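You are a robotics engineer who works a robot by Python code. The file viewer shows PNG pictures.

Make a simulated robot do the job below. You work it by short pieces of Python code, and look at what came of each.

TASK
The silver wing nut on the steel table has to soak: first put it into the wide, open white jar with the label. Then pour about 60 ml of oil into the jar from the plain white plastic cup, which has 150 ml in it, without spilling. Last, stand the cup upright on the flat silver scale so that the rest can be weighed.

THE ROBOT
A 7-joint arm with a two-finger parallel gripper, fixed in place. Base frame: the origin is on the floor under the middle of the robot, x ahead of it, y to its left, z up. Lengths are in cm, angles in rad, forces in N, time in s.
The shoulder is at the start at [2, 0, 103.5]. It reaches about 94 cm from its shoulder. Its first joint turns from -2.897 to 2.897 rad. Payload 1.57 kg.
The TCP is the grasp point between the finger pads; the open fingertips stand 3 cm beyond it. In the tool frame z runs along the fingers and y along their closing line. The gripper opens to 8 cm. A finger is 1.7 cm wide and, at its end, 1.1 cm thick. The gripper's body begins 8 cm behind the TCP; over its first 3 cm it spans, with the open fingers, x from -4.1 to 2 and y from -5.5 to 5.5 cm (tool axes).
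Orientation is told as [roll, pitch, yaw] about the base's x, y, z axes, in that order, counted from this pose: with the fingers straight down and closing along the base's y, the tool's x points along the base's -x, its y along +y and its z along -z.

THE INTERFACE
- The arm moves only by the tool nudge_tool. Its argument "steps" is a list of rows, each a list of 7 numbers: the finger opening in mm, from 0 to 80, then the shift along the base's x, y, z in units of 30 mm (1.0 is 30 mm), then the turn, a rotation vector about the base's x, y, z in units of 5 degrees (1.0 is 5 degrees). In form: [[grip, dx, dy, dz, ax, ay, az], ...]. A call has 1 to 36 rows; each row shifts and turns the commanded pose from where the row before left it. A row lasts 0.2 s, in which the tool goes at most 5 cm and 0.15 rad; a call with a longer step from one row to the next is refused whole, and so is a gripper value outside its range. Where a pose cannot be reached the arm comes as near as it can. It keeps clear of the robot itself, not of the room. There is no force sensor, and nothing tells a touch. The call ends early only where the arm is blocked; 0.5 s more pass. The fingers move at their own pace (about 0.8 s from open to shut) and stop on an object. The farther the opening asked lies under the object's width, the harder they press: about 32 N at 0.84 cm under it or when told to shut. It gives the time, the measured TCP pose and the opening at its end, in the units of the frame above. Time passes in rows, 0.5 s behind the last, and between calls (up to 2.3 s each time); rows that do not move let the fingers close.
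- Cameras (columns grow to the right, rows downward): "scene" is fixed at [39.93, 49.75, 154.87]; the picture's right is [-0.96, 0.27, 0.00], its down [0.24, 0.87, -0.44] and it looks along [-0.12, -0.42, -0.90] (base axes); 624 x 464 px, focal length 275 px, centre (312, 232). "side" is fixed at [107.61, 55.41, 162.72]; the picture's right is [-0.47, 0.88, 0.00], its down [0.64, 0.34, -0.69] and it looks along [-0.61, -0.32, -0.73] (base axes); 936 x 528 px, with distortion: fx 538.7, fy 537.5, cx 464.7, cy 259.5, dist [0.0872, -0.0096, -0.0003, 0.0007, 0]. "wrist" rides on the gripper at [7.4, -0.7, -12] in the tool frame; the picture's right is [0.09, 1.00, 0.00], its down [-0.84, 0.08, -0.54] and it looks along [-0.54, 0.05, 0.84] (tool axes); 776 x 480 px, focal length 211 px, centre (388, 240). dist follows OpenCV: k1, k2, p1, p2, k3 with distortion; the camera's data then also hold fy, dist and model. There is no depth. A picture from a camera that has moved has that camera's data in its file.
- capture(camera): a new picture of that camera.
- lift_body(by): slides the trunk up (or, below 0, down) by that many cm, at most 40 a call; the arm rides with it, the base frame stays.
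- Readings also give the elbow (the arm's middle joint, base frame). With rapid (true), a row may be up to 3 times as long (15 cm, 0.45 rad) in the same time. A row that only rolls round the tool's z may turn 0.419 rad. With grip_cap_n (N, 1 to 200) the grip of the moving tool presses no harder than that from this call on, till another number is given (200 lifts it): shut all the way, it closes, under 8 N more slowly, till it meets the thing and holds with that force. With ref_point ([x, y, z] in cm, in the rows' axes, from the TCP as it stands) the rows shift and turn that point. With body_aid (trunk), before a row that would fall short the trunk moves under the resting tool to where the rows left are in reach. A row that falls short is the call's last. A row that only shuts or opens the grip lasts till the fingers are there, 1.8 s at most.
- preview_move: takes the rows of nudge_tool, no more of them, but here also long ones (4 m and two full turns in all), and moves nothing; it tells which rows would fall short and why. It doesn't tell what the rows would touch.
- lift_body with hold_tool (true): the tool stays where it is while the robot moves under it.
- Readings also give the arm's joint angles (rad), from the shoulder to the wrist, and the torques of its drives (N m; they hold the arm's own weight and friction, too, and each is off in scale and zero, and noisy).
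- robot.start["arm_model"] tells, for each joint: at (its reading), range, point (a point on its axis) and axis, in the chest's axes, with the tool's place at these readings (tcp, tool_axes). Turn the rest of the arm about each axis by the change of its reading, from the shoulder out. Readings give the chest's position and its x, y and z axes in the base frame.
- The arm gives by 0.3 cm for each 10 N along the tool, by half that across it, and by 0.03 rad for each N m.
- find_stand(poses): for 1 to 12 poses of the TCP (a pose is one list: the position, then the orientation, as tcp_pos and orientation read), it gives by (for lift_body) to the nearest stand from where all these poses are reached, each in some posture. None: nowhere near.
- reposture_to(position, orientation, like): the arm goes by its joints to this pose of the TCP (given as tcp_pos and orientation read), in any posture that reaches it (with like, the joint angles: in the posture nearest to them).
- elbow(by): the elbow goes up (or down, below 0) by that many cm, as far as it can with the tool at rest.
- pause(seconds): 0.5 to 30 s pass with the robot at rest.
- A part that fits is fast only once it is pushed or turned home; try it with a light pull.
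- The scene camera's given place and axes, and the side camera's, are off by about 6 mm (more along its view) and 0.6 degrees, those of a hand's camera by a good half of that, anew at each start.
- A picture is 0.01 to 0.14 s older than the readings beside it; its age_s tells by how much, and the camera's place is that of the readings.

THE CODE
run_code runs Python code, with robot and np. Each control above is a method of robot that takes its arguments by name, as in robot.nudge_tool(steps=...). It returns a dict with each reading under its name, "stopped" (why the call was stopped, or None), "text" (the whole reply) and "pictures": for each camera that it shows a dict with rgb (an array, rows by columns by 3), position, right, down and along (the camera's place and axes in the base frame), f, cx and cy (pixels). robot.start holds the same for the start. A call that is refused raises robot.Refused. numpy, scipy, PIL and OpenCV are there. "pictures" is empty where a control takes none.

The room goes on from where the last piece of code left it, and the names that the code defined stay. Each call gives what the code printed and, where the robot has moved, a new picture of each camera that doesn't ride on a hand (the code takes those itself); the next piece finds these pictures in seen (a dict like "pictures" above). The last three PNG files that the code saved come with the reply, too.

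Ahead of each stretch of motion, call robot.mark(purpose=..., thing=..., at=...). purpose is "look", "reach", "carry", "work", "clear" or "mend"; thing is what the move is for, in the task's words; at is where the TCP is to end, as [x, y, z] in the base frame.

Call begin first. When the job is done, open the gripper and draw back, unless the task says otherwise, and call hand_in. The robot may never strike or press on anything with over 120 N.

Request:
begin()

```text
The code runs in /workdir/runs/start0.
clock: 0.0
tcp_pos: [22.4, 40.8, 123.23]
orientation: [0.0, 0.001, 0.0]
width: 8.0
joint angles: [-1.171, 0.218, -0.08, 1.23, 0.017, 1.693, 1.094]
joint torques: [-0.81, -12.97, 1.19, -6.63, -0.03, 0.06, -0.13]
elbow: [6.67, 10.14, 137.87]
trunk travel left (down, up): [-5.0, 6.5]
chest position: [0.03, -0.03, 103.46]
chest axes: [[1.0, -0.0002, 0.0], [0.0002, 1.0, 0.0], [0.0, 0.0, 1.0]]
at 0 s; pictures: scene, side
```

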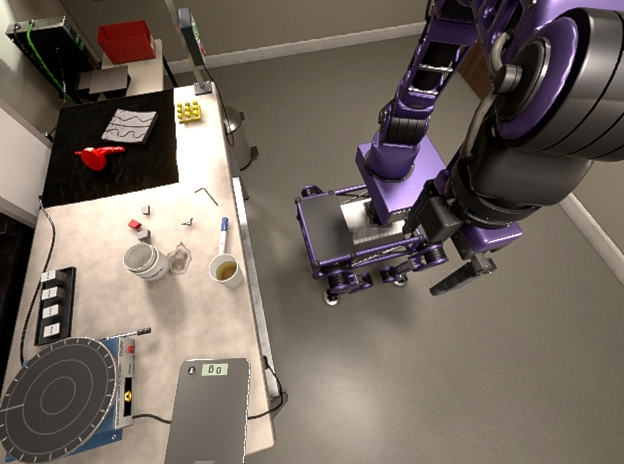

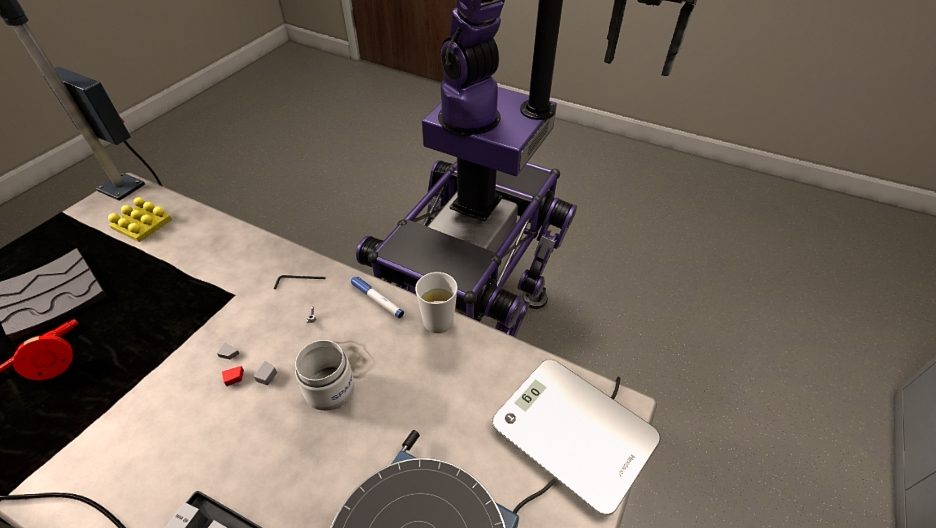

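```python
import numpy as np, cv2
from PIL import Image
s=robot.start
for k,v in s.items():
    if k not in('pictures','text'): print(k,v)
for c,p in s['pictures'].items():
    print(c,{k:(v if k!='rgb' else v.shape) for k,v in p.items()})
w=robot.capture(camera='wrist')
print({k:(v if k!='rgb' else v.shape) for k,v in w['pictures']['wrist'].items()})
Image.fromarray(w['pictures']['wrist']['rgb']).save('w.png')
def crop(p,x0,y0,x1,y1,sc,name):
    im=Image.fromarray(p['rgb'] if isinstance(p,dict) else p).crop((x0,y0,x1,y1)).resize(((x1-x0)*sc,(y1-y0)*sc),Image.BICUBIC)
    im.save(name)
crop(s['pictures']['scene'],100,170,280,330,6,'a.png')
crop(s['pictures']['side'],200,250,480,430,5,'b.png')
```

```text
stopped None
clock 0.0
tcp_pos [22.4, 40.8, 123.23]
orientation [0.0, 0.001, 0.0]
width 8.0
joint angles [-1.171, 0.218, -0.08, 1.23, 0.017, 1.693, 1.094]
joint torques [-0.81, -12.97, 1.19, -6.63, -0.03, 0.06, -0.13]
elbow [6.67, 10.14, 137.87]
trunk travel left (down, up) [-5.0, 6.5]
chest position [0.03, -0.03, 103.46]
chest axes [[1.0, -0.0002, 0.0], [0.0002, 1.0, 0.0], [0.0, 0.0, 1.0]]
arm_model {'at': [-1.17164, 0.21886, -0.08098, 1.23063, 0.0178, 1.69245, 1.09467], 'range': [[-2.86234, 2.86234], [-1.46608, 2.05949], [-2.56563, 2.56563], [0.03491, 2.56563], [-2.86234, 2.86234], [-2.00713, 2.00713], [-3.00197, 3.00197]], 'point': [[2.0, 0.0, -15.0], [2.0, 0.0, 0.0], [2.91, 2.16, 10.54], [6.67, 10.31, 34.36], [11.51, 19.83, 39.3], [22.33, 40.83, 42.2], [22.33, 40.83, 35.2]], 'axis': [[0.0, 0.0, -1.0], [-0.9214, 0.3887, 0.0], [0.0844, 0.2, 0.9762], [-0.8876, 0.4602, -0.0176], [0.4549, 0.8822, 0.1218], [-0.8888, 0.4584, 0.0], [0.0002, 0.0004, -1.0]], 'slides': [False, False, False, False, False, False, False], 'tcp': [22.34, 40.84, 19.7], 'tool_axes': [[-1.0, -0.0001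, -0.0002], [-0.0001, 1.0, 0.0004], [0.0002, 0.0004, -1.0]]}
scene {'position': array([ 39.93,  49.75, 154.87]), 'right': array([-0.9635,  0.2676,  0.    ]), 'down': array([ 0.2405,  0.8658, -0.4388]), 'along': array([-0.1174, -0.4228, -0.8986]), 'f': 275.2, 'cx': 312.0, 'cy': 232.0, 'age_s': 0.068, 'rgb': (464, 624, 3)}
wrist {'position': array([ 14.87,  40.06, 135.27]), 'right': array([-9.190e-02,  9.958e-01,  6.000e-04]), 'down': array([0.8368, 0.0769, 0.5421]), 'along': array([ 0.5397,  0.0503, -0.8404]), 'f': 211.4, 'cx': 388.0, 'cy': 240.0, 'age_s': 0.054, 'rgb': (480, 776, 3)}
side {'position': array([107.61,  55.41, 162.72]), 'right': array([-0.4712,  0.882 ,  0.    ]), 'down': array([ 0.6409,  0.3424, -0.687 ]), 'along': array([-0.6059, -0.3237, -0.7267]), 'f': 538.7, 'cx': 464.7, 'cy': 259.5, 'fy': 537.5, 'dist': array([ 0.0872, -0.0096, -0.0003,  0.0007,  0.    ]), 'model': 'radial', 'age_s': 0.081, 'rgb': (528, 936, 3)}
{'position': array([ 14.87,  40.06, 135.27]), 'right': array([-9.190e-02,  9.958e-01,  6.000e-04]), 'down': array([0.8368, 0.0769, 0.5421]), 'along': array([ 0.5397,  0.0503, -0.8404]), 'f': 211.4, 'cx': 388.0, 'cy': 240.0, 'age_s': 0.054, 'rgb': (480, 776, 3)}
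at 0 s; pictures: w.png, a.png, b.png
```

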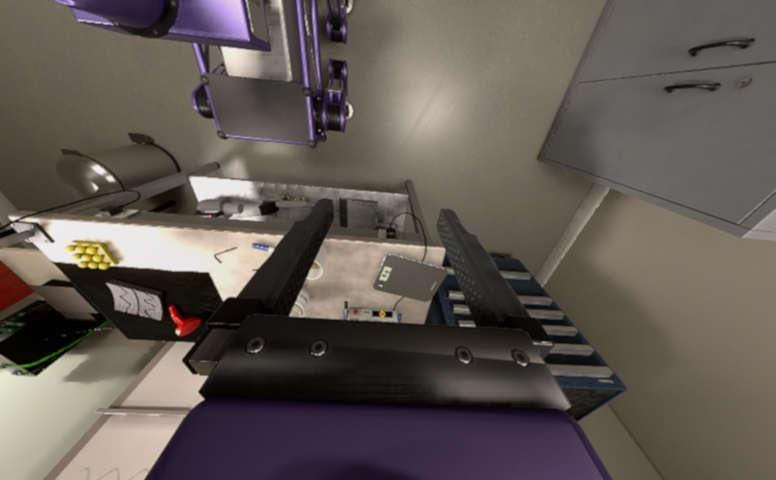

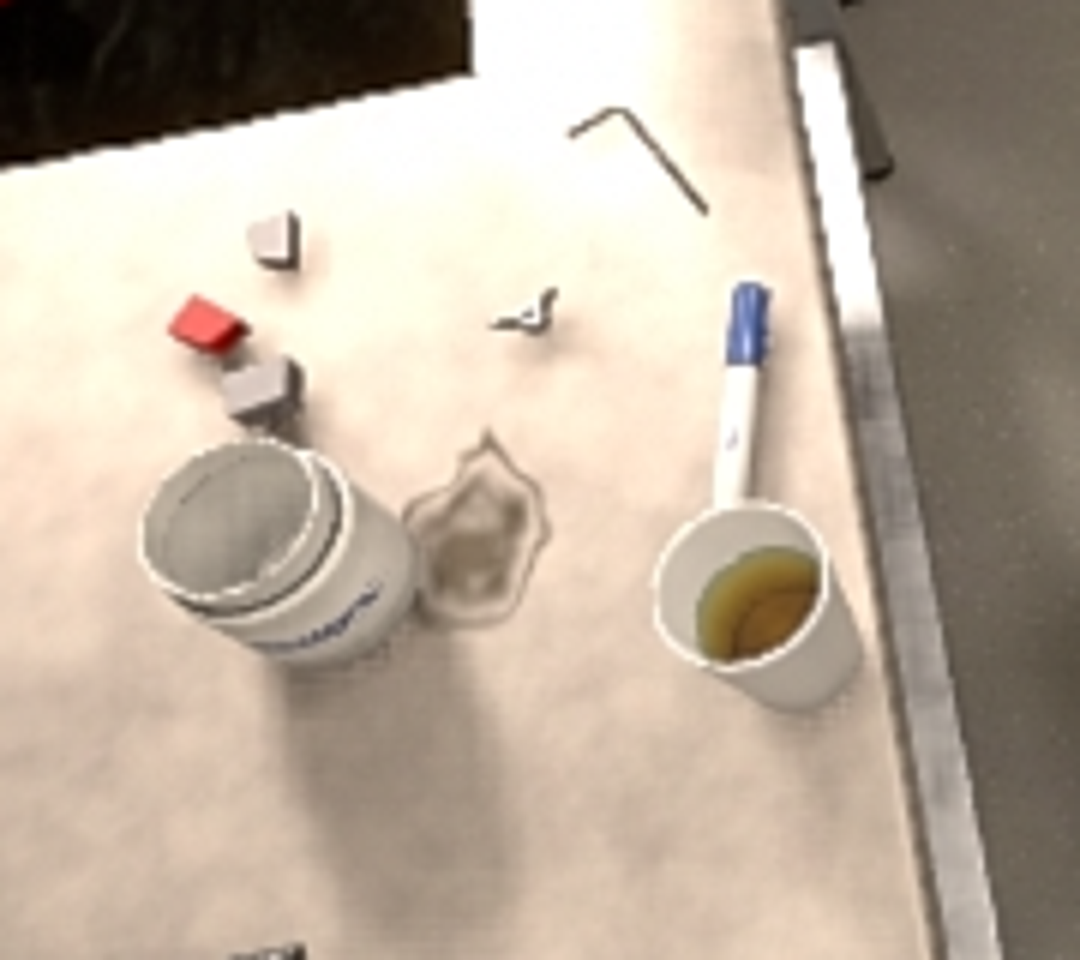

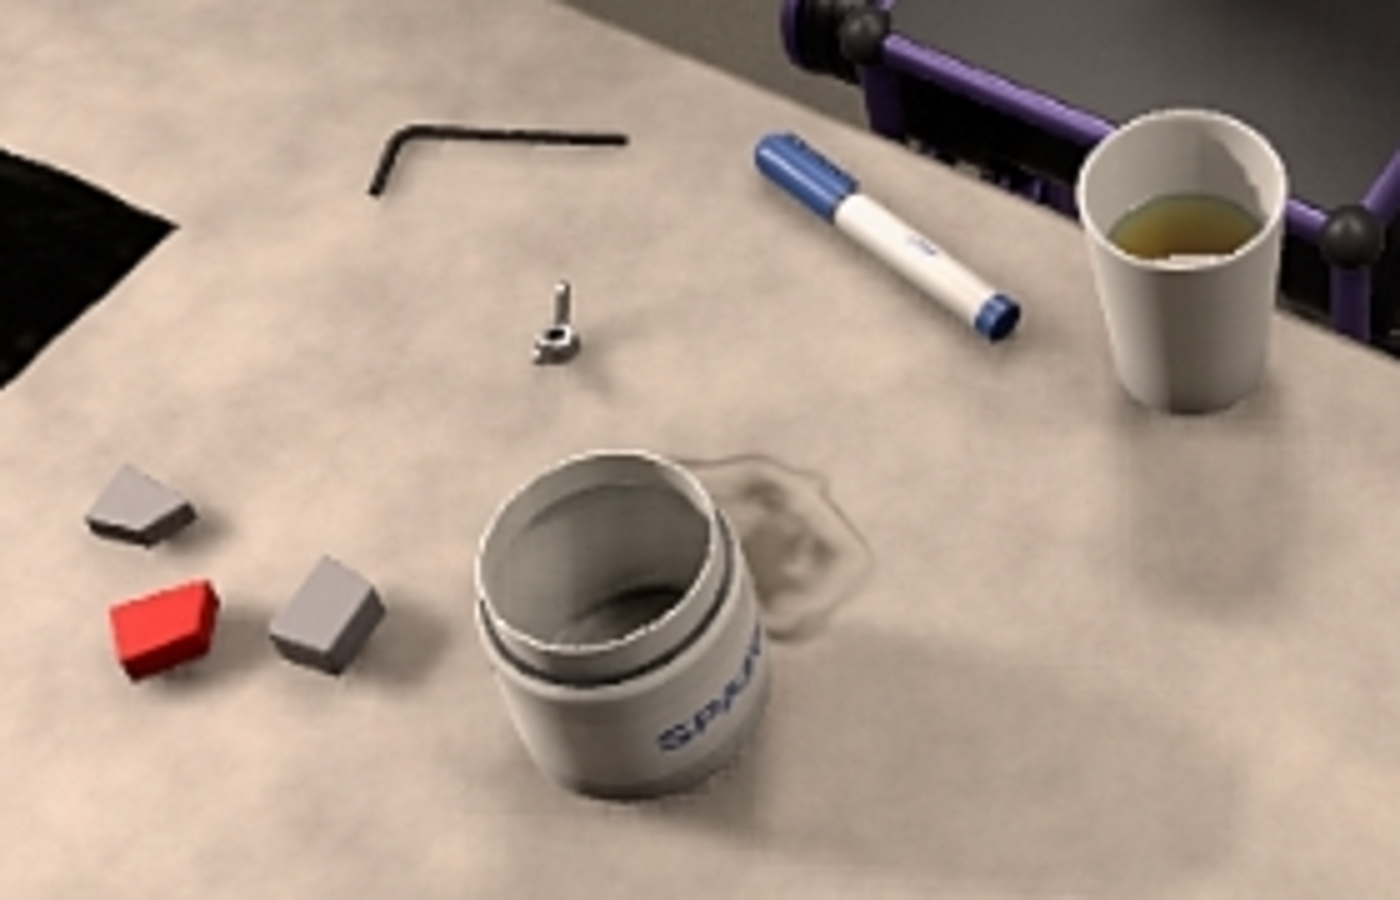

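```python
def avgcap(cam,n=8):
    ps=[robot.capture(camera=cam)['pictures'][cam] for _ in range(n)]
    p=dict(ps[-1]); p['rgb']=np.clip(np.mean([q['rgb'].astype(float) for q in ps],0)+.5,0,255).astype(np.uint8); return p
SC=avgcap('scene'); SD=avgcap('side'); W0=avgcap('wrist',4)
def Kd(p):
    K=np.array([[p['f'],0,p['cx']],[0,p.get('fy',p['f']),p['cy']],[0,0,1.]])
    return K,np.array(p.get('dist',np.zeros(5)),float)
def Rm(p): return np.array([p['right'],p['down'],p['along']])
def ray(p,u,v):
    K,d=Kd(p); xy=cv2.undistortPoints(np.array([[[u,v]]],float),K,d)[0,0]
    r=Rm(p).T@np.array([xy[0],xy[1],1]); return np.array(p['position'],float),r/np.linalg.norm(r)
def proj(p,X):
    X=np.atleast_2d(np.array(X,float)); K,d=Kd(p)
    c=(X-p['position'])@Rm(p).T
    return cv2.projectPoints(c.reshape(-1,1,3),np.zeros(3),np.zeros(3),K,d)[0].reshape(-1,2)
def onz(p,u,v,z):
    o,r=ray(p,u,v); return o+r*(z-o[2])/r[2]
def tri(*obs):
    A=np.zeros((3,3));b=np.zeros(3);rs=[]
    for p,u,v in obs:
        o,r=ray(p,u,v);M=np.eye(3)-np.outer(r,r);A+=M;b+=M@o;rs.append((o,M))
    X=np.linalg.solve(A,b); return X,[round(float(np.linalg.norm(M@(X-o))),2) for o,M in rs]
# crop pixel -> picture pixel (pixel centre at integer)
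A=lambda x,y:(SC,100+x/6-.5,170+y/6-.5)
B=lambda x,y:(SD,200+x/5-.5,250+y/5-.5)
for n,a,b in [('hexlong',(708,213),(627,140)),('hexshort',(570,136),(374,193)),('hexcorner',(619,108),(406,130)),('cloth',(473,75),(178,227)),('nut',(531,316),(556,336)),('wingA',(555,290),(563,285)),('wingB',(492,323),(537,355)),('cuprim',(741,585),(1183,188)),('jarrim',(229,519),(597,549)),('red',(203,322),(162,620)),('stain',(488,432),(690,460))]:
    print(n,tri(A(*a),B(*b)))
crop(SC,160,330,290,464,7,'a.png'); crop(SD,470,340,680,528,5,'b.png')
crop(SD,290,290,330,330,20,'c.png')
```

```text
hexlong (array([56.65703519, -3.52869042, 79.88620622]), [0.59, 0.59])
hexshort (array([ 63.42393036, -10.75628464,  79.57169016]), [0.61, 0.61])
hexcorner (array([ 60.51704492, -11.52940914,  80.05490374]), [0.62, 0.62])
cloth (array([ 68.29124018, -16.29229397,  79.56556386]), [0.56, 0.56])
nut (array([66.05959471,  0.62098298, 80.33205409]), [0.54, 0.54])
wingA (array([ 6.44716196e+01, -7.85815541e-02,  8.11938531e+01]), [0.59, 0.59])
wingB (array([67.60785601,  1.23981683, 81.39310735]), [0.5, 0.5])
cuprim (array([55.29993047, 22.10723347, 89.84771459]), [0.41, 0.41])
jarrim (array([76.34282664, 12.77108272, 88.7262944 ]), [0.43, 0.43])
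red (array([82.01934414, -3.11551371, 80.74263492]), [0.44, 0.44])
stain (array([68.27198007,  7.85957318, 80.76113038]), [0.28, 0.28])
at 0 s; pictures: a.png, b.png, c.png
```

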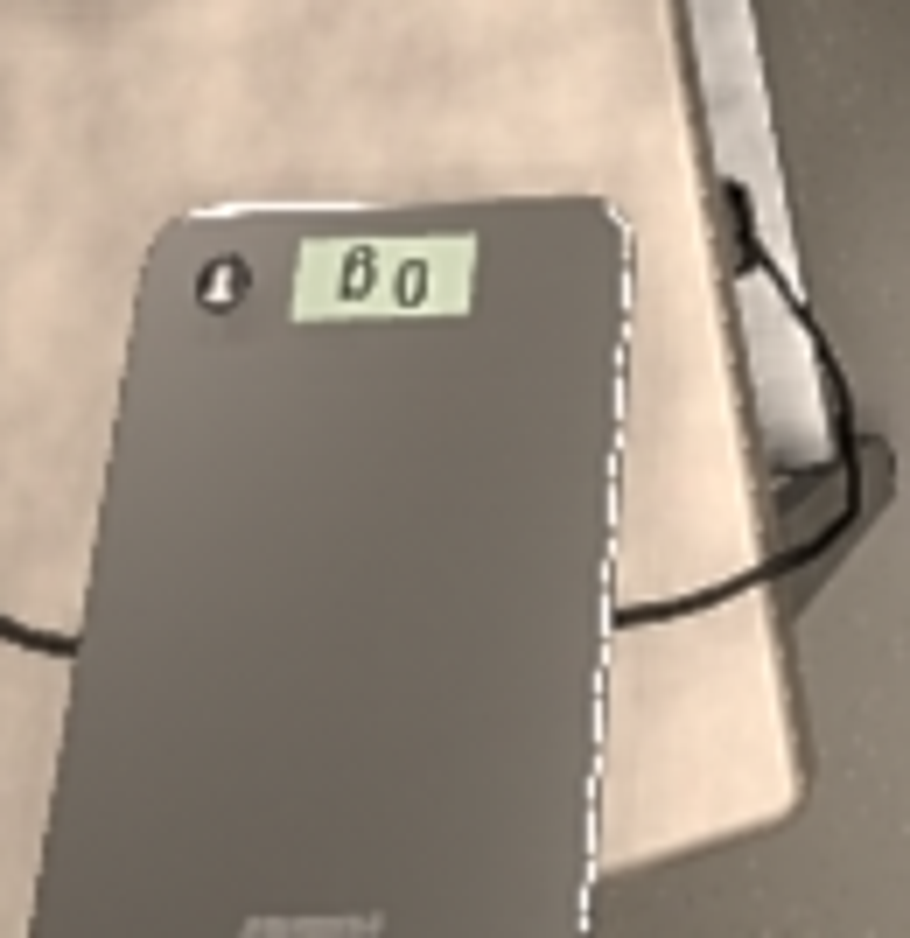

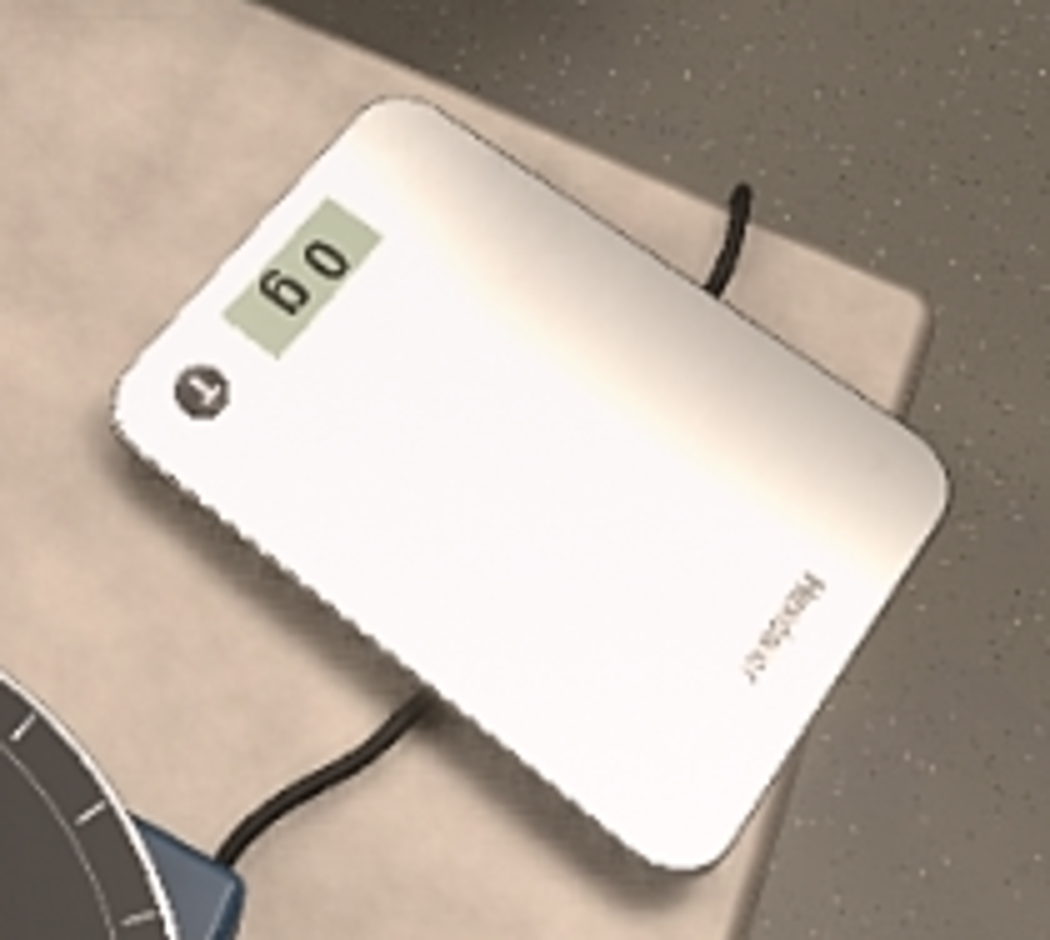

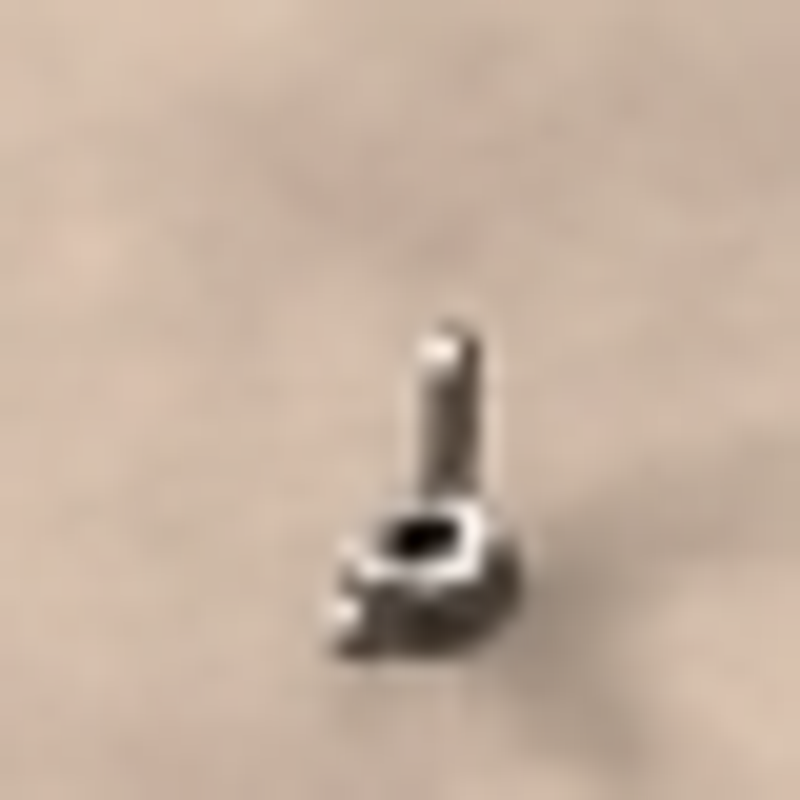

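```python
from scipy.spatial.transform import Rotation as Rot
R0=np.diag([-1.,1,-1])
def toolR(o): return Rot.from_euler('xyz',o).as_matrix()@R0
def T(r): return np.array(r['tcp_pos'],float),toolR(r['orientation'])
p0,Rt=T(s)
tips=np.array([[sx*0.85,sy*y,3] for sy in(-1,1) for y in (4,5.1) for sx in(-1,1)])
def overlay(p,pts,box,sc,name,col=(255,0,0),lines=()):
    x0,y0,x1,y1=box
    im=np.array(Image.fromarray(p['rgb']).crop(box).resize(((x1-x0)*sc,(y1-y0)*sc),Image.BICUBIC))
    f=lambda X:((proj(p,X)+.5-[x0,y0])*sc)
    if len(pts):
        for u,v in f(pts): cv2.circle(im,(int(round(u)),int(round(v))),3,col,-1)
    for L in lines: cv2.polylines(im,[np.round(f(L)*16).astype(np.int32)],False,(0,255,0),1,cv2.LINE_AA,4)
    Image.fromarray(im).save(name)
P=p0+tips@Rt.T
overlay(SD,P,(590,0,710,90),9,'a.png')
overlay(SC,P,(400,200,530,310),8,'b.png')
overlay(W0,P,(280,170,500,320),5,'c.png')
```

```text
at 0 s; pictures: a.png, b.png, c.png
```

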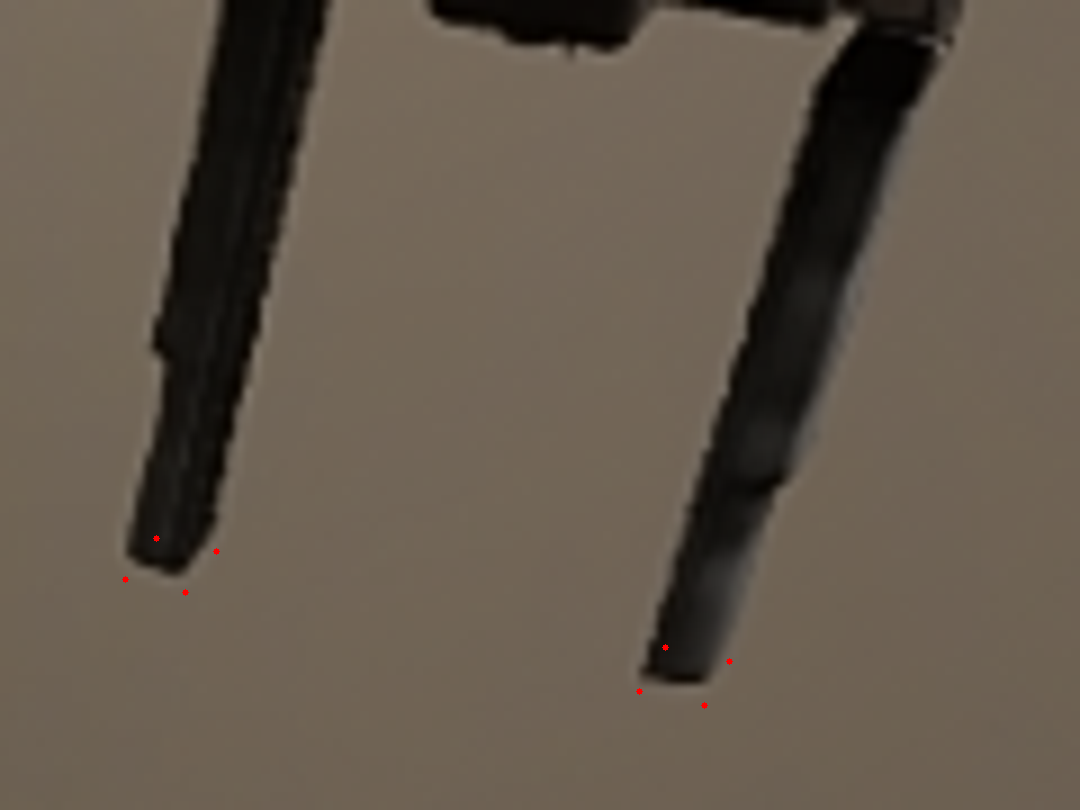

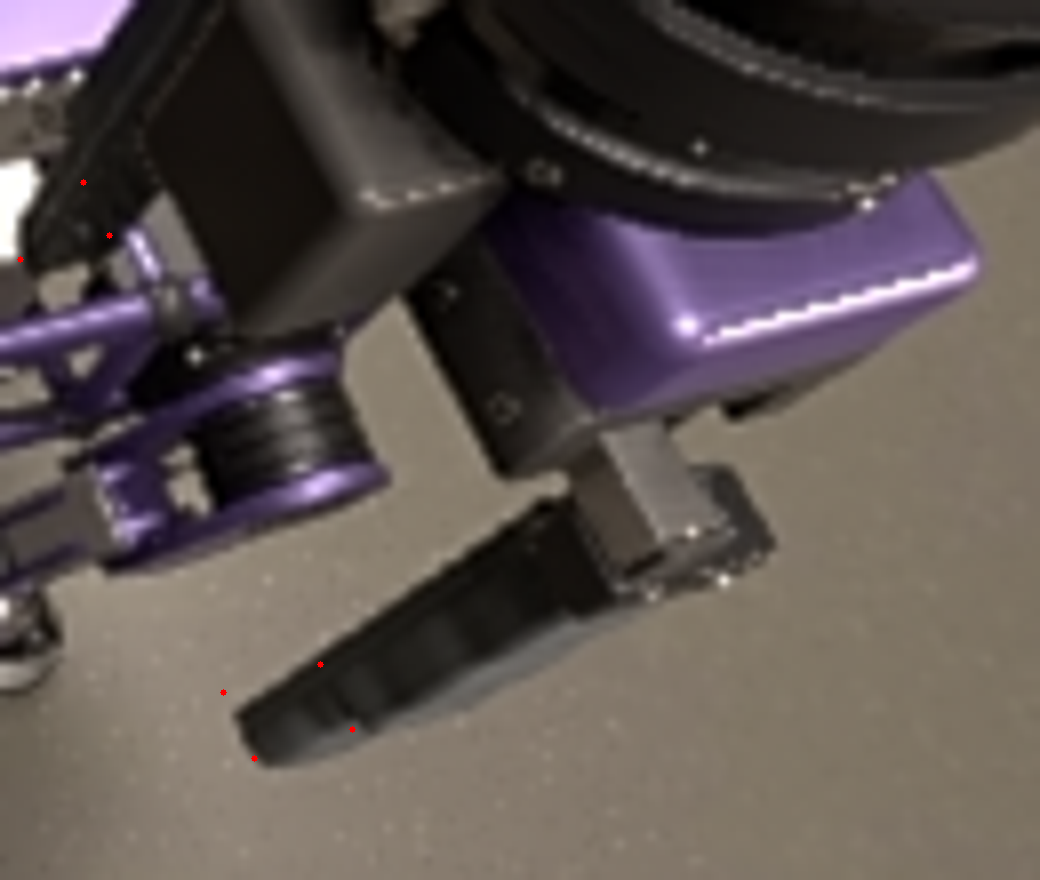

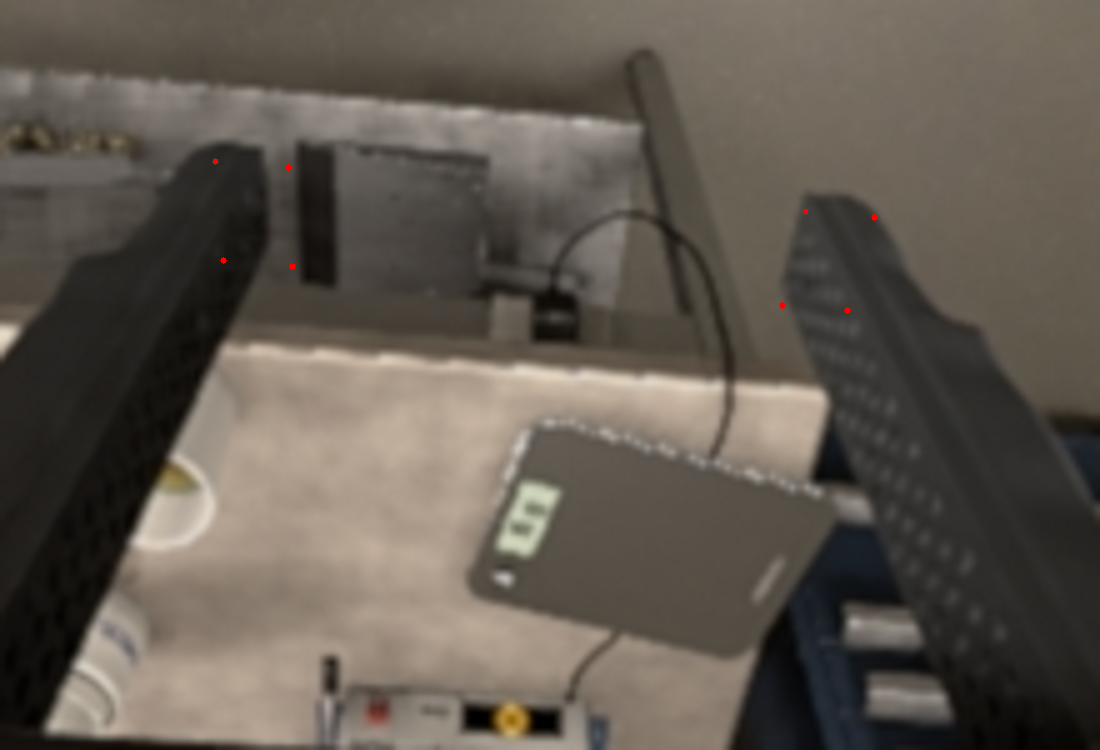

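```python
from scipy.spatial.transform import Slerp
from scipy.optimize import least_squares
A2=lambda x,y:(SC,160+x/7-.5,330+y/7-.5)
B2=lambda x,y:(SD,470+x/5-.5,340+y/5-.5)
for n,a,b in [('T',(223,285),(202,392)),('d1',(302,238),(222,315)),('d2',(477,233),(329,197)),('d3',(470,315),(384,237)),('d4',(292,323),(277,359)),('tablecorner',(800,808),(927,298))]:
    print(n,tri(A2(*a),B2(*b)))
for c in [(390,70),(85,410),(700,900),(975,465)]: print(onz(*B2(*c),81.5))
print(onz(*B2(250,0),79.6),onz(*B(560,0),79.6))
D=np.pi/180
def Rz(a): return Rot.from_euler('z',a*D).as_matrix()
def Ry(a): return Rot.from_euler('y',a*D).as_matrix()
def Rx(a): return Rot.from_euler('x',a*D).as_matrix()
def hand(az,down,spin=0):
    # fingers point to azimuth az, 'down' degrees under the horizon, camera on the upper/far side
    return Rz(az)@Ry(-(90-down))@Rz(180+spin)@R0
def ori(R): return Rot.from_matrix(R@R0).as_euler('xyz')
def rows_between(pa,Ra,pb,Rb,n,g):
    rv=Rot.from_matrix(Rb@Ra.T).as_rotvec()
    return [[g,*((np.array(pb)-pa)/3/n),*(rv/D/5/n)] for _ in range(n)]
way=[((66,.6,92),hand(23,90)),((66,.6,82.8),hand(23,90)),((66,.6,95),hand(23,90)),((75,12.5,96),hand(10,72)),((76,12.7,87),hand(10,72)),((75,12.5,96),hand(10,72)),
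     ((47,20,92),hand(15,25)),((55.3,22.1,85),hand(15,25)),((55.3,22.1,97),hand(15,25)),((76,6,95),hand(5,25)),((76,6,92),Rz(5)@Rx(-65)@hand(0,25)),((76,6,97),hand(5,25)),((61,49,88),hand(38,25))]
rows=[];pa,Ra=p0,Rt
for i,(pb,Rb) in enumerate(way):
    rows+=rows_between(pa,Ra,pb,Rb,2,40);pa,Ra=np.array(pb,float),Rb
    if i in(1,4,7):
        try: print(i,robot.preview_move(steps=rows)['text'])
        except Exception as e: print(i,e)
print(robot.find_stand(poses=[[*p,*ori(R)] for p,R in way[1:]])['text'])
```

```text
T (array([67.72840258, 42.60487746, 81.90256853]), [0.28, 0.28])
d1 (array([64.98451615, 41.96805304, 81.93621869]), [0.19, 0.19])
d2 (array([59.22192867, 43.37414867, 81.87003842]), [0.22, 0.22])
d3 (array([59.7845708 , 45.69866716, 81.94262842]), [0.33, 0.33])
d4 (array([65.56821903, 44.33070622, 81.97535516]), [0.34, 0.34])
tablecorner (array([52.16326998, 62.1147491 , 80.21320155]), [0.29, 0.29])
[53.25112182 43.00965827 81.5       ]
[69.87521352 39.2108467  81.5       ]
[74.62867028 60.7535731  81.5       ]
[58.12327214 64.44306241 81.5       ]
[51.58297974 37.01057408 79.6       ] [ 51.2001481  -12.02360778  79.6       ]
1 every row is in reach
4 every row is in reach
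7 every row is in reach
by: None
at 0 s; pictures: scene, side
```

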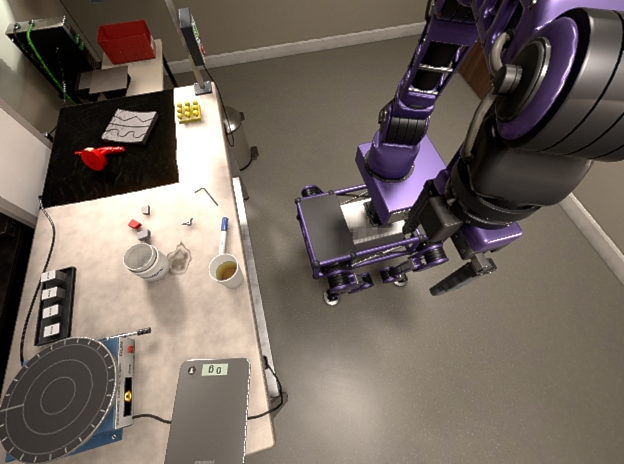

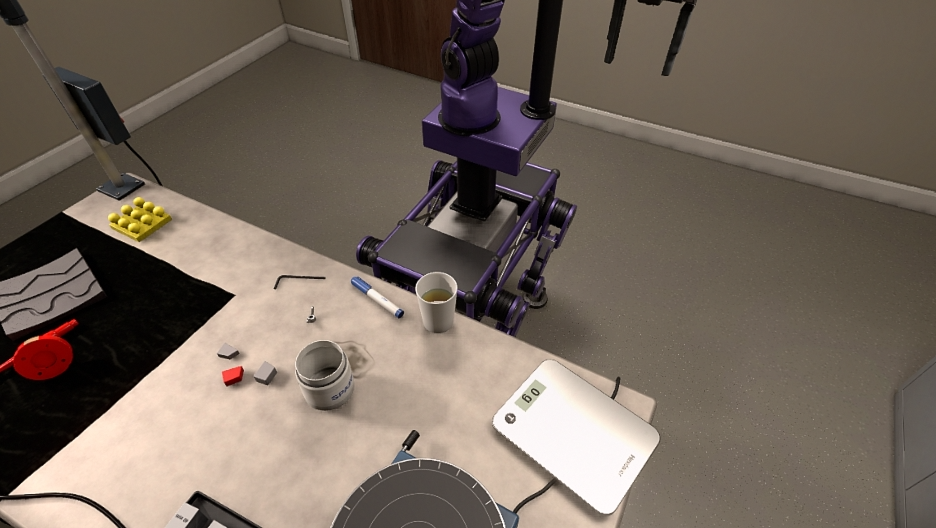

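```python
for p,R in way[1:]:
    print(p,np.round(ori(R),2),robot.find_stand(poses=[[*map(float,p),*map(float,ori(R))]])['text'])
am=s['arm_model'];q0=np.array(am['at']);PT=np.array(am['point']);AX=np.array(am['axis']);AX=AX/np.linalg.norm(AX,axis=1)[:,None];RG=np.array(am['range'])
def fk(q,cz=103.46,full=False):
    R=np.eye(3);t=np.zeros(3);pts=[]
    for i in range(7):
        pts.append(R@PT[i]+t+[0,0,cz])
        Ri=Rot.from_rotvec(AX[i]*(q[i]-q0[i])).as_matrix()
        t=t+R@(PT[i]-Ri@PT[i]);R=R@Ri
    p=R@np.array(am['tcp'])+t+[0.03,-.03,cz];Rr=R@np.array(am['tool_axes']).T
    return (p,Rr,pts) if full else (p,Rr)
def ik(p,R,qs,cz=103.46):
    def f(q):
        a,b=fk(q,cz);return np.r_[a-p,20*Rot.from_matrix(b@R.T).as_rotvec(),.05*(q-qs)]
    r=least_squares(f,np.clip(qs,RG[:,0]+1e-3,RG[:,1]-1e-3),bounds=(RG[:,0],RG[:,1]));return r.x,np.linalg.norm(r.fun[:6])
def sim(way,q,pa,Ra,n=8):
    for pb,Rb in way:
        sl=Slerp([0,1],Rot.from_matrix([Ra,Rb]));em=0
        for t in np.linspace(0,1,n+1)[1:]:
            q,e=ik(pa+(np.array(pb)-pa)*t,sl(t).as_matrix(),q);em=max(em,e)
        print(np.round(pb,1),np.round(q,2),round(em,2),'elbow',np.round(fk(q,full=True)[2][3]));pa,Ra=np.array(pb,float),Rb
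sim(way,q0,p0,Rt)
```

```text
(66, 0.6, 82.8) [ 0.    0.   -2.74] by: 0.0
(66, 0.6, 95) [ 0.    0.   -2.74] by: 0.0
(75, 12.5, 96) [ 0.    0.31 -2.97] by: None
(76, 12.7, 87) [ 0.    0.31 -2.97] by: None
(75, 12.5, 96) [ 0.    0.31 -2.97] by: None
(47, 20, 92) [-0.    1.13 -2.88] by: 0.0
(55.3, 22.1, 85) [-0.    1.13 -2.88] by: 0.0
(55.3, 22.1, 97) [-0.    1.13 -2.88] by: 0.0
(76, 6, 95) [-0.    1.13 -3.05] by: 0.0
(76, 6, 92) [ 1.38  0.39 -1.96] by: 0.0
(76, 6, 97) [-0.    1.13 -3.05] by: 0.0
(61, 49, 88) [-0.    1.13 -2.48] by: 0.0
[66.   0.6 92. ] [-0.31  0.96 -0.63  1.06  0.52  1.27  2.49] 0.0 elbow [ 32.   7. 122.]
[66.   0.6 82.8] [-0.3   1.07 -0.58  1.12  0.57  1.11  2.46] 0.0 elbow [ 34.   8. 118.]
[66.   0.6 95. ] [-0.31  0.93 -0.64  1.02  0.51  1.33  2.5 ] 0.0 elbow [ 32.   7. 123.]
[75.  12.5 96. ] [-0.4   1.05 -0.65  0.77  0.63  1.14  2.91] 0.0 elbow [ 33.  11. 119.]
[76.  12.7 87. ] [-0.39  1.17 -0.61  0.79  0.66  1.    2.89] 0.0 elbow [ 35.  11. 115.]
[75.  12.5 96. ] [-0.4   1.05 -0.65  0.77  0.63  1.14  2.91] 0.0 elbow [ 33.  11. 119.]
[47 20 92] [-0.23  0.44  0.31  2.5   0.35 -0.96  2.92] 0.0 elbow [ 20.   5. 135.]
[55.3 22.1 85. ] [-0.23  0.75  0.26  2.2   0.27 -0.97  2.89] 0.0 elbow [ 28.   7. 127.]
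[55.3 22.1 97. ] [-0.22  0.41  0.27  2.23  0.39 -0.67  2.82] 0.0 elbow [ 19.   5. 135.]
[76  6 95] [ 0.06  0.76  0.2   1.63  0.14 -0.38  2.89] 0.0 elbow [ 29.  -1. 127.]
[76  6 92] [-0.64  1.03 -0.58  1.59  0.8  -0.63  1.93] 0.0 elbow [ 29.  18. 120.]
[76  6 97] [ 0.09  0.72  0.23  1.63  0.19 -0.35  2.82] 0.0 elbow [ 28.  -2. 128.]
[61 49 88] [-0.48  0.96  0.34  1.51  0.28 -0.47  2.65] 0.0 elbow [ 29.  16. 121.]
at 0 s; pictures: scene, side
```

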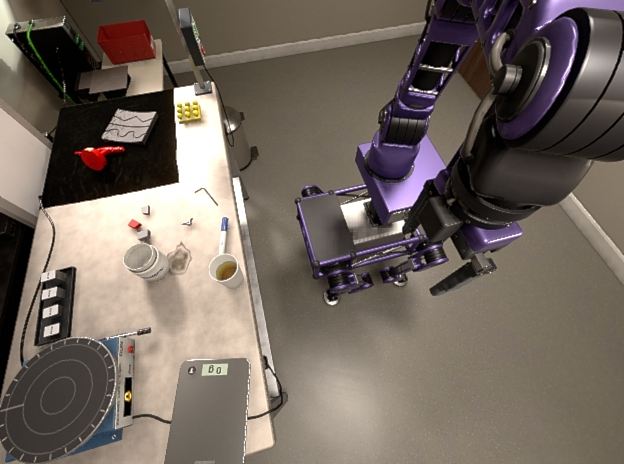

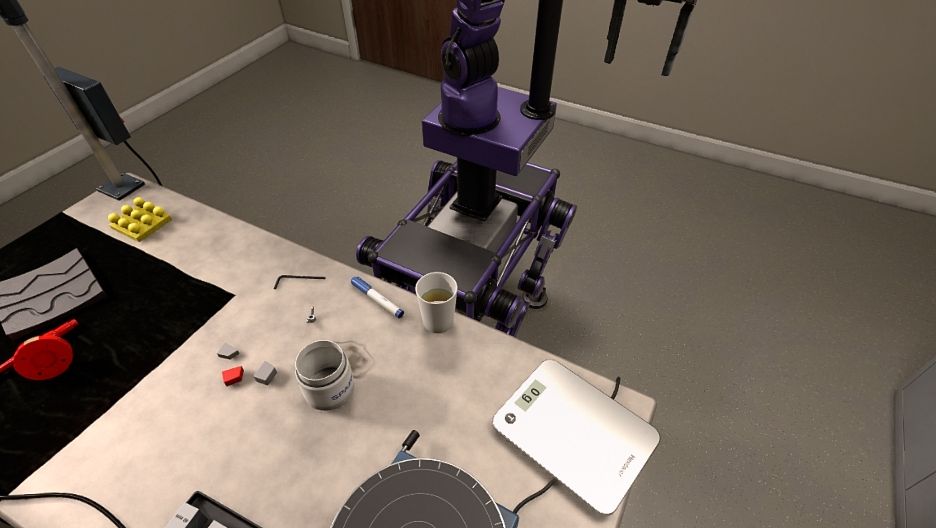

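```python
from scipy.interpolate import PchipInterpolator, CubicSpline
CP,CR=p0.copy(),hand(180,90)   # commanded pose
print(np.round(CR,3))
G=80.
def ease(t): return .5-.5*np.cos(np.pi*t)
def path(wps,n,ts=None,e=ease):
    # wps: list of (p,R,g) after the present pose; smooth curve through them
    P=[CP]+[np.array(w[0],float) for w in wps];Rs=[CR]+[w[1] for w in wps];gs=[G]+[w[2] for w in wps]
    if ts is None:
        d=[max(np.linalg.norm(P[i+1]-P[i]),25*Rot.from_matrix(Rs[i+1]@Rs[i].T).magnitude(),1e-3) for i in range(len(wps))]
        ts=np.r_[0,np.cumsum(d)]/sum(d)
    fp=PchipInterpolator(ts,np.array(P)) if len(P)>2 else (lambda t:P[0]+(P[1]-P[0])*t)
    sl=Slerp(ts,Rot.from_matrix(np.array(Rs)))
    out=[]
    for t in e(np.arange(1,n+1)/n):
        t=min(t,1.);out.append((np.array(fp(t)),sl(t).as_matrix(),float(np.interp(t,ts,gs))))
    return out
def torows(poses):
    rows=[];pa,Ra=CP,CR
    for p,R,g in poses:
        rows.append([float(g),*map(float,(p-pa)/3),*map(float,Rot.from_matrix(R@Ra.T).as_rotvec()/D/5)]);pa,Ra=p,R
    return rows
def check(poses):
    rows=torows(poses);a=np.array(rows)
    print('max step cm %.2f rad %.3f'%(np.linalg.norm(a[:,1:4],axis=1).max()*3,np.linalg.norm(a[:,4:],axis=1).max()*5*D),robot.preview_move(steps=rows)['text'])
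LAST=s
def go(poses,**kw):
    global CP,CR,G,LAST
    r=robot.nudge_tool(steps=torows(poses),**kw);LAST=r
    CP,CR,G=poses[-1][0].copy(),poses[-1][1].copy(),poses[-1][2]
    p,R=T(r)
    print('t',r['clock'],'stopped',r['stopped'],'tcp',p,'err',np.round(p-CP,2),np.round(Rot.from_matrix(R@CR.T).as_rotvec()/D,2),'w',r['width'],'\n q',r['joint angles'],'chest',r['chest position'],'tau',r['joint torques'])
    return r
ps=path([((66,.6,91.5),hand(23,90),40)],30)
for p,R,g in ps: pass
ps=[(p,R,40.) for p,R,g in ps]
check(ps)
robot.mark(purpose='reach',thing='silver wing nut',at=[66,.6,82.8])
r=go(ps)
W1=avgcap('wrist',4);W1['tool']=T(r)
Image.fromarray(W1['rgb']).resize((1552,960),Image.BICUBIC).save('w.png')
print(r['pictures'].keys())
```

```text
[[-1.  0.  0.]
 [ 0.  1.  0.]
 [ 0.  0. -1.]]
max step cm 3.52 rad 0.143 every row is in reach
t 6.5 stopped None tcp [65.89  0.58 91.38] err [-0.11 -0.02 -0.12] [ 0.14 -0.19 -0.05] w 4.0 
 q [-0.319, 0.96, -0.637, 1.08, 0.539, 1.253, 2.477] chest [0.03, -0.03, 103.49] tau [-1.13, -22.0, -2.11, -5.48, -0.01, -0.03, -0.19]
dict_keys([])
at 6 s; pictures: scene, side, w.png
```

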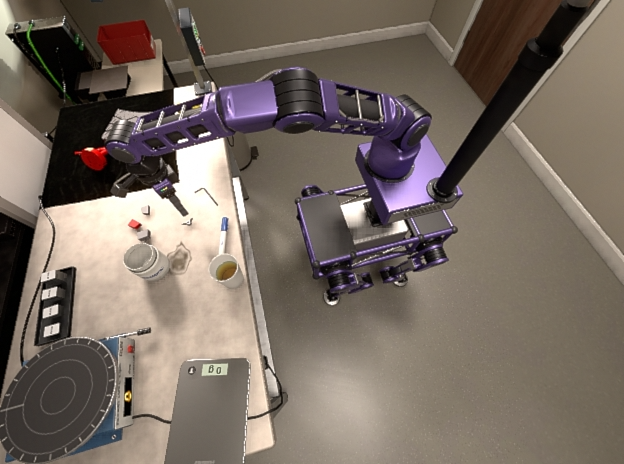

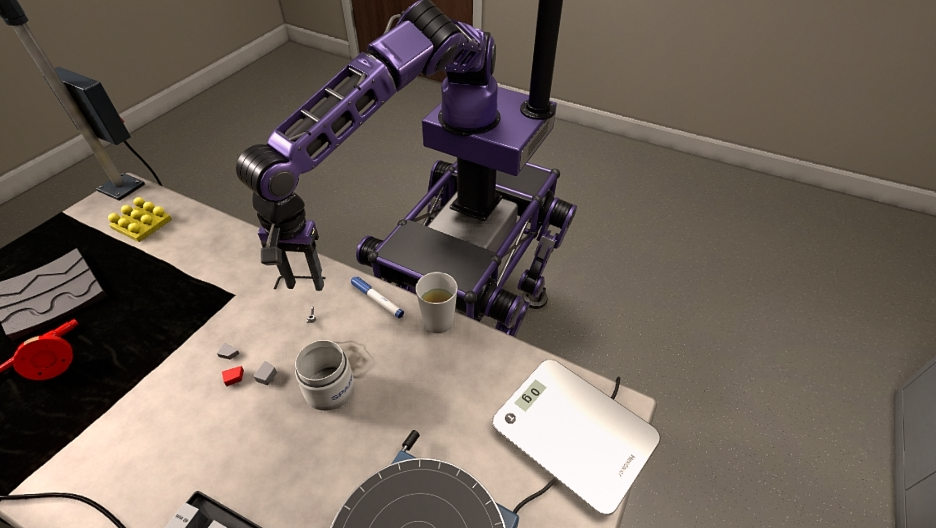

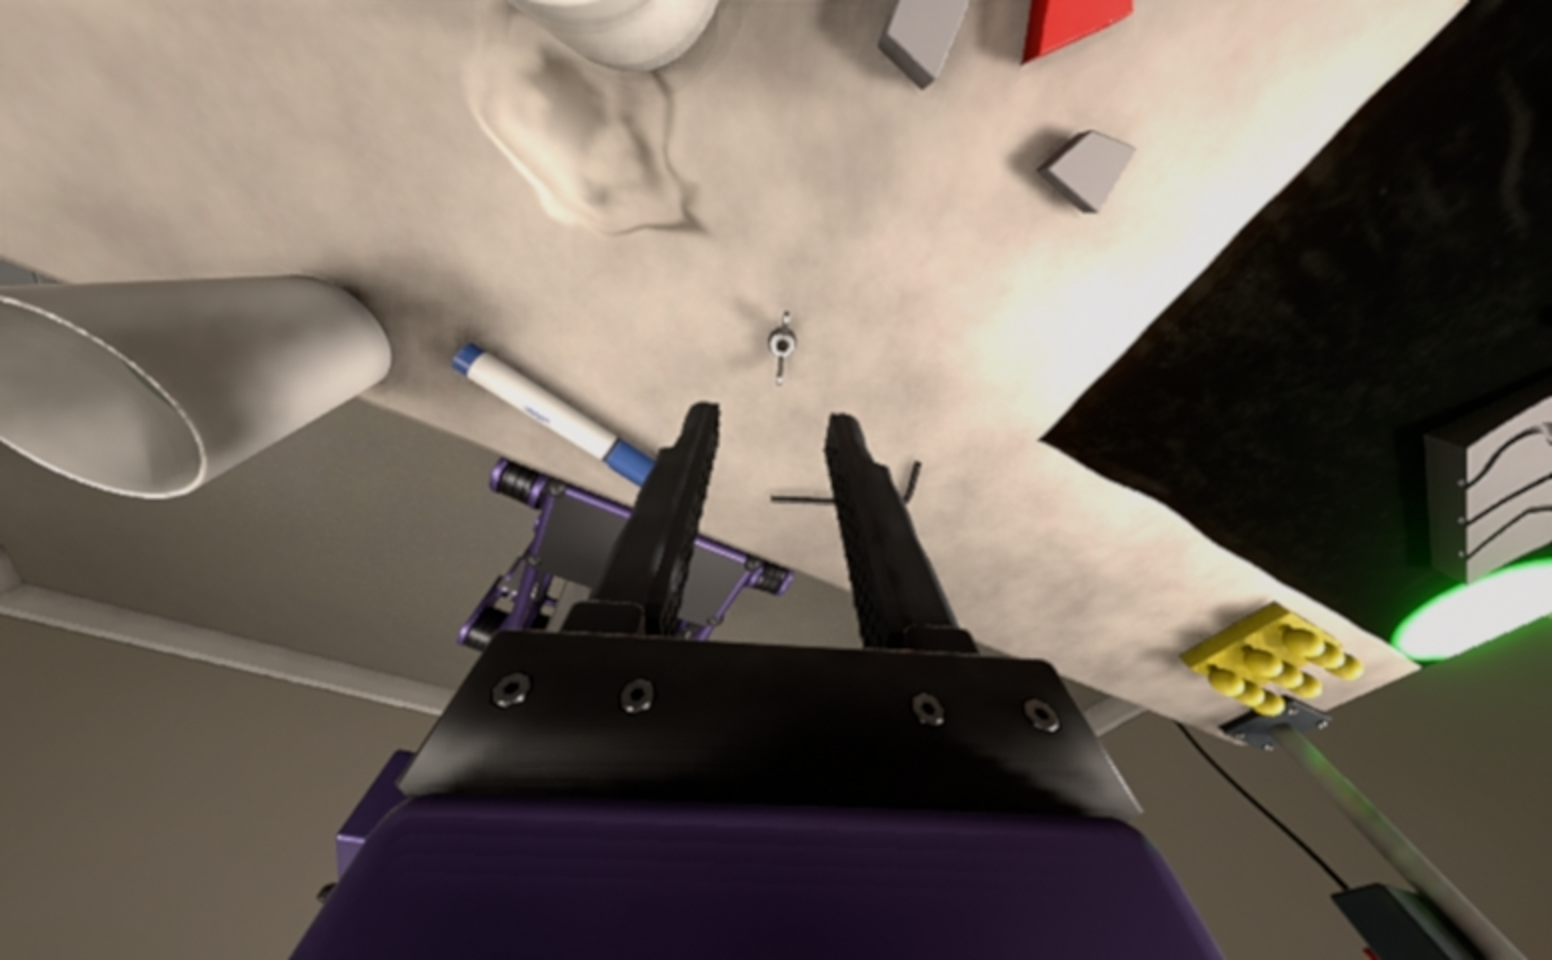

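```python
SC1=avgcap('scene'); SD1=avgcap('side')
W0['tool']=T(s)
crop(W1,320,100,480,270,7,'a.png')
crop(SD1,250,235,350,335,10,'b.png')
crop(SC1,130,165,230,245,12,'c.png')
```

```text
at 6 s; pictures: a.png, b.png, c.png
```

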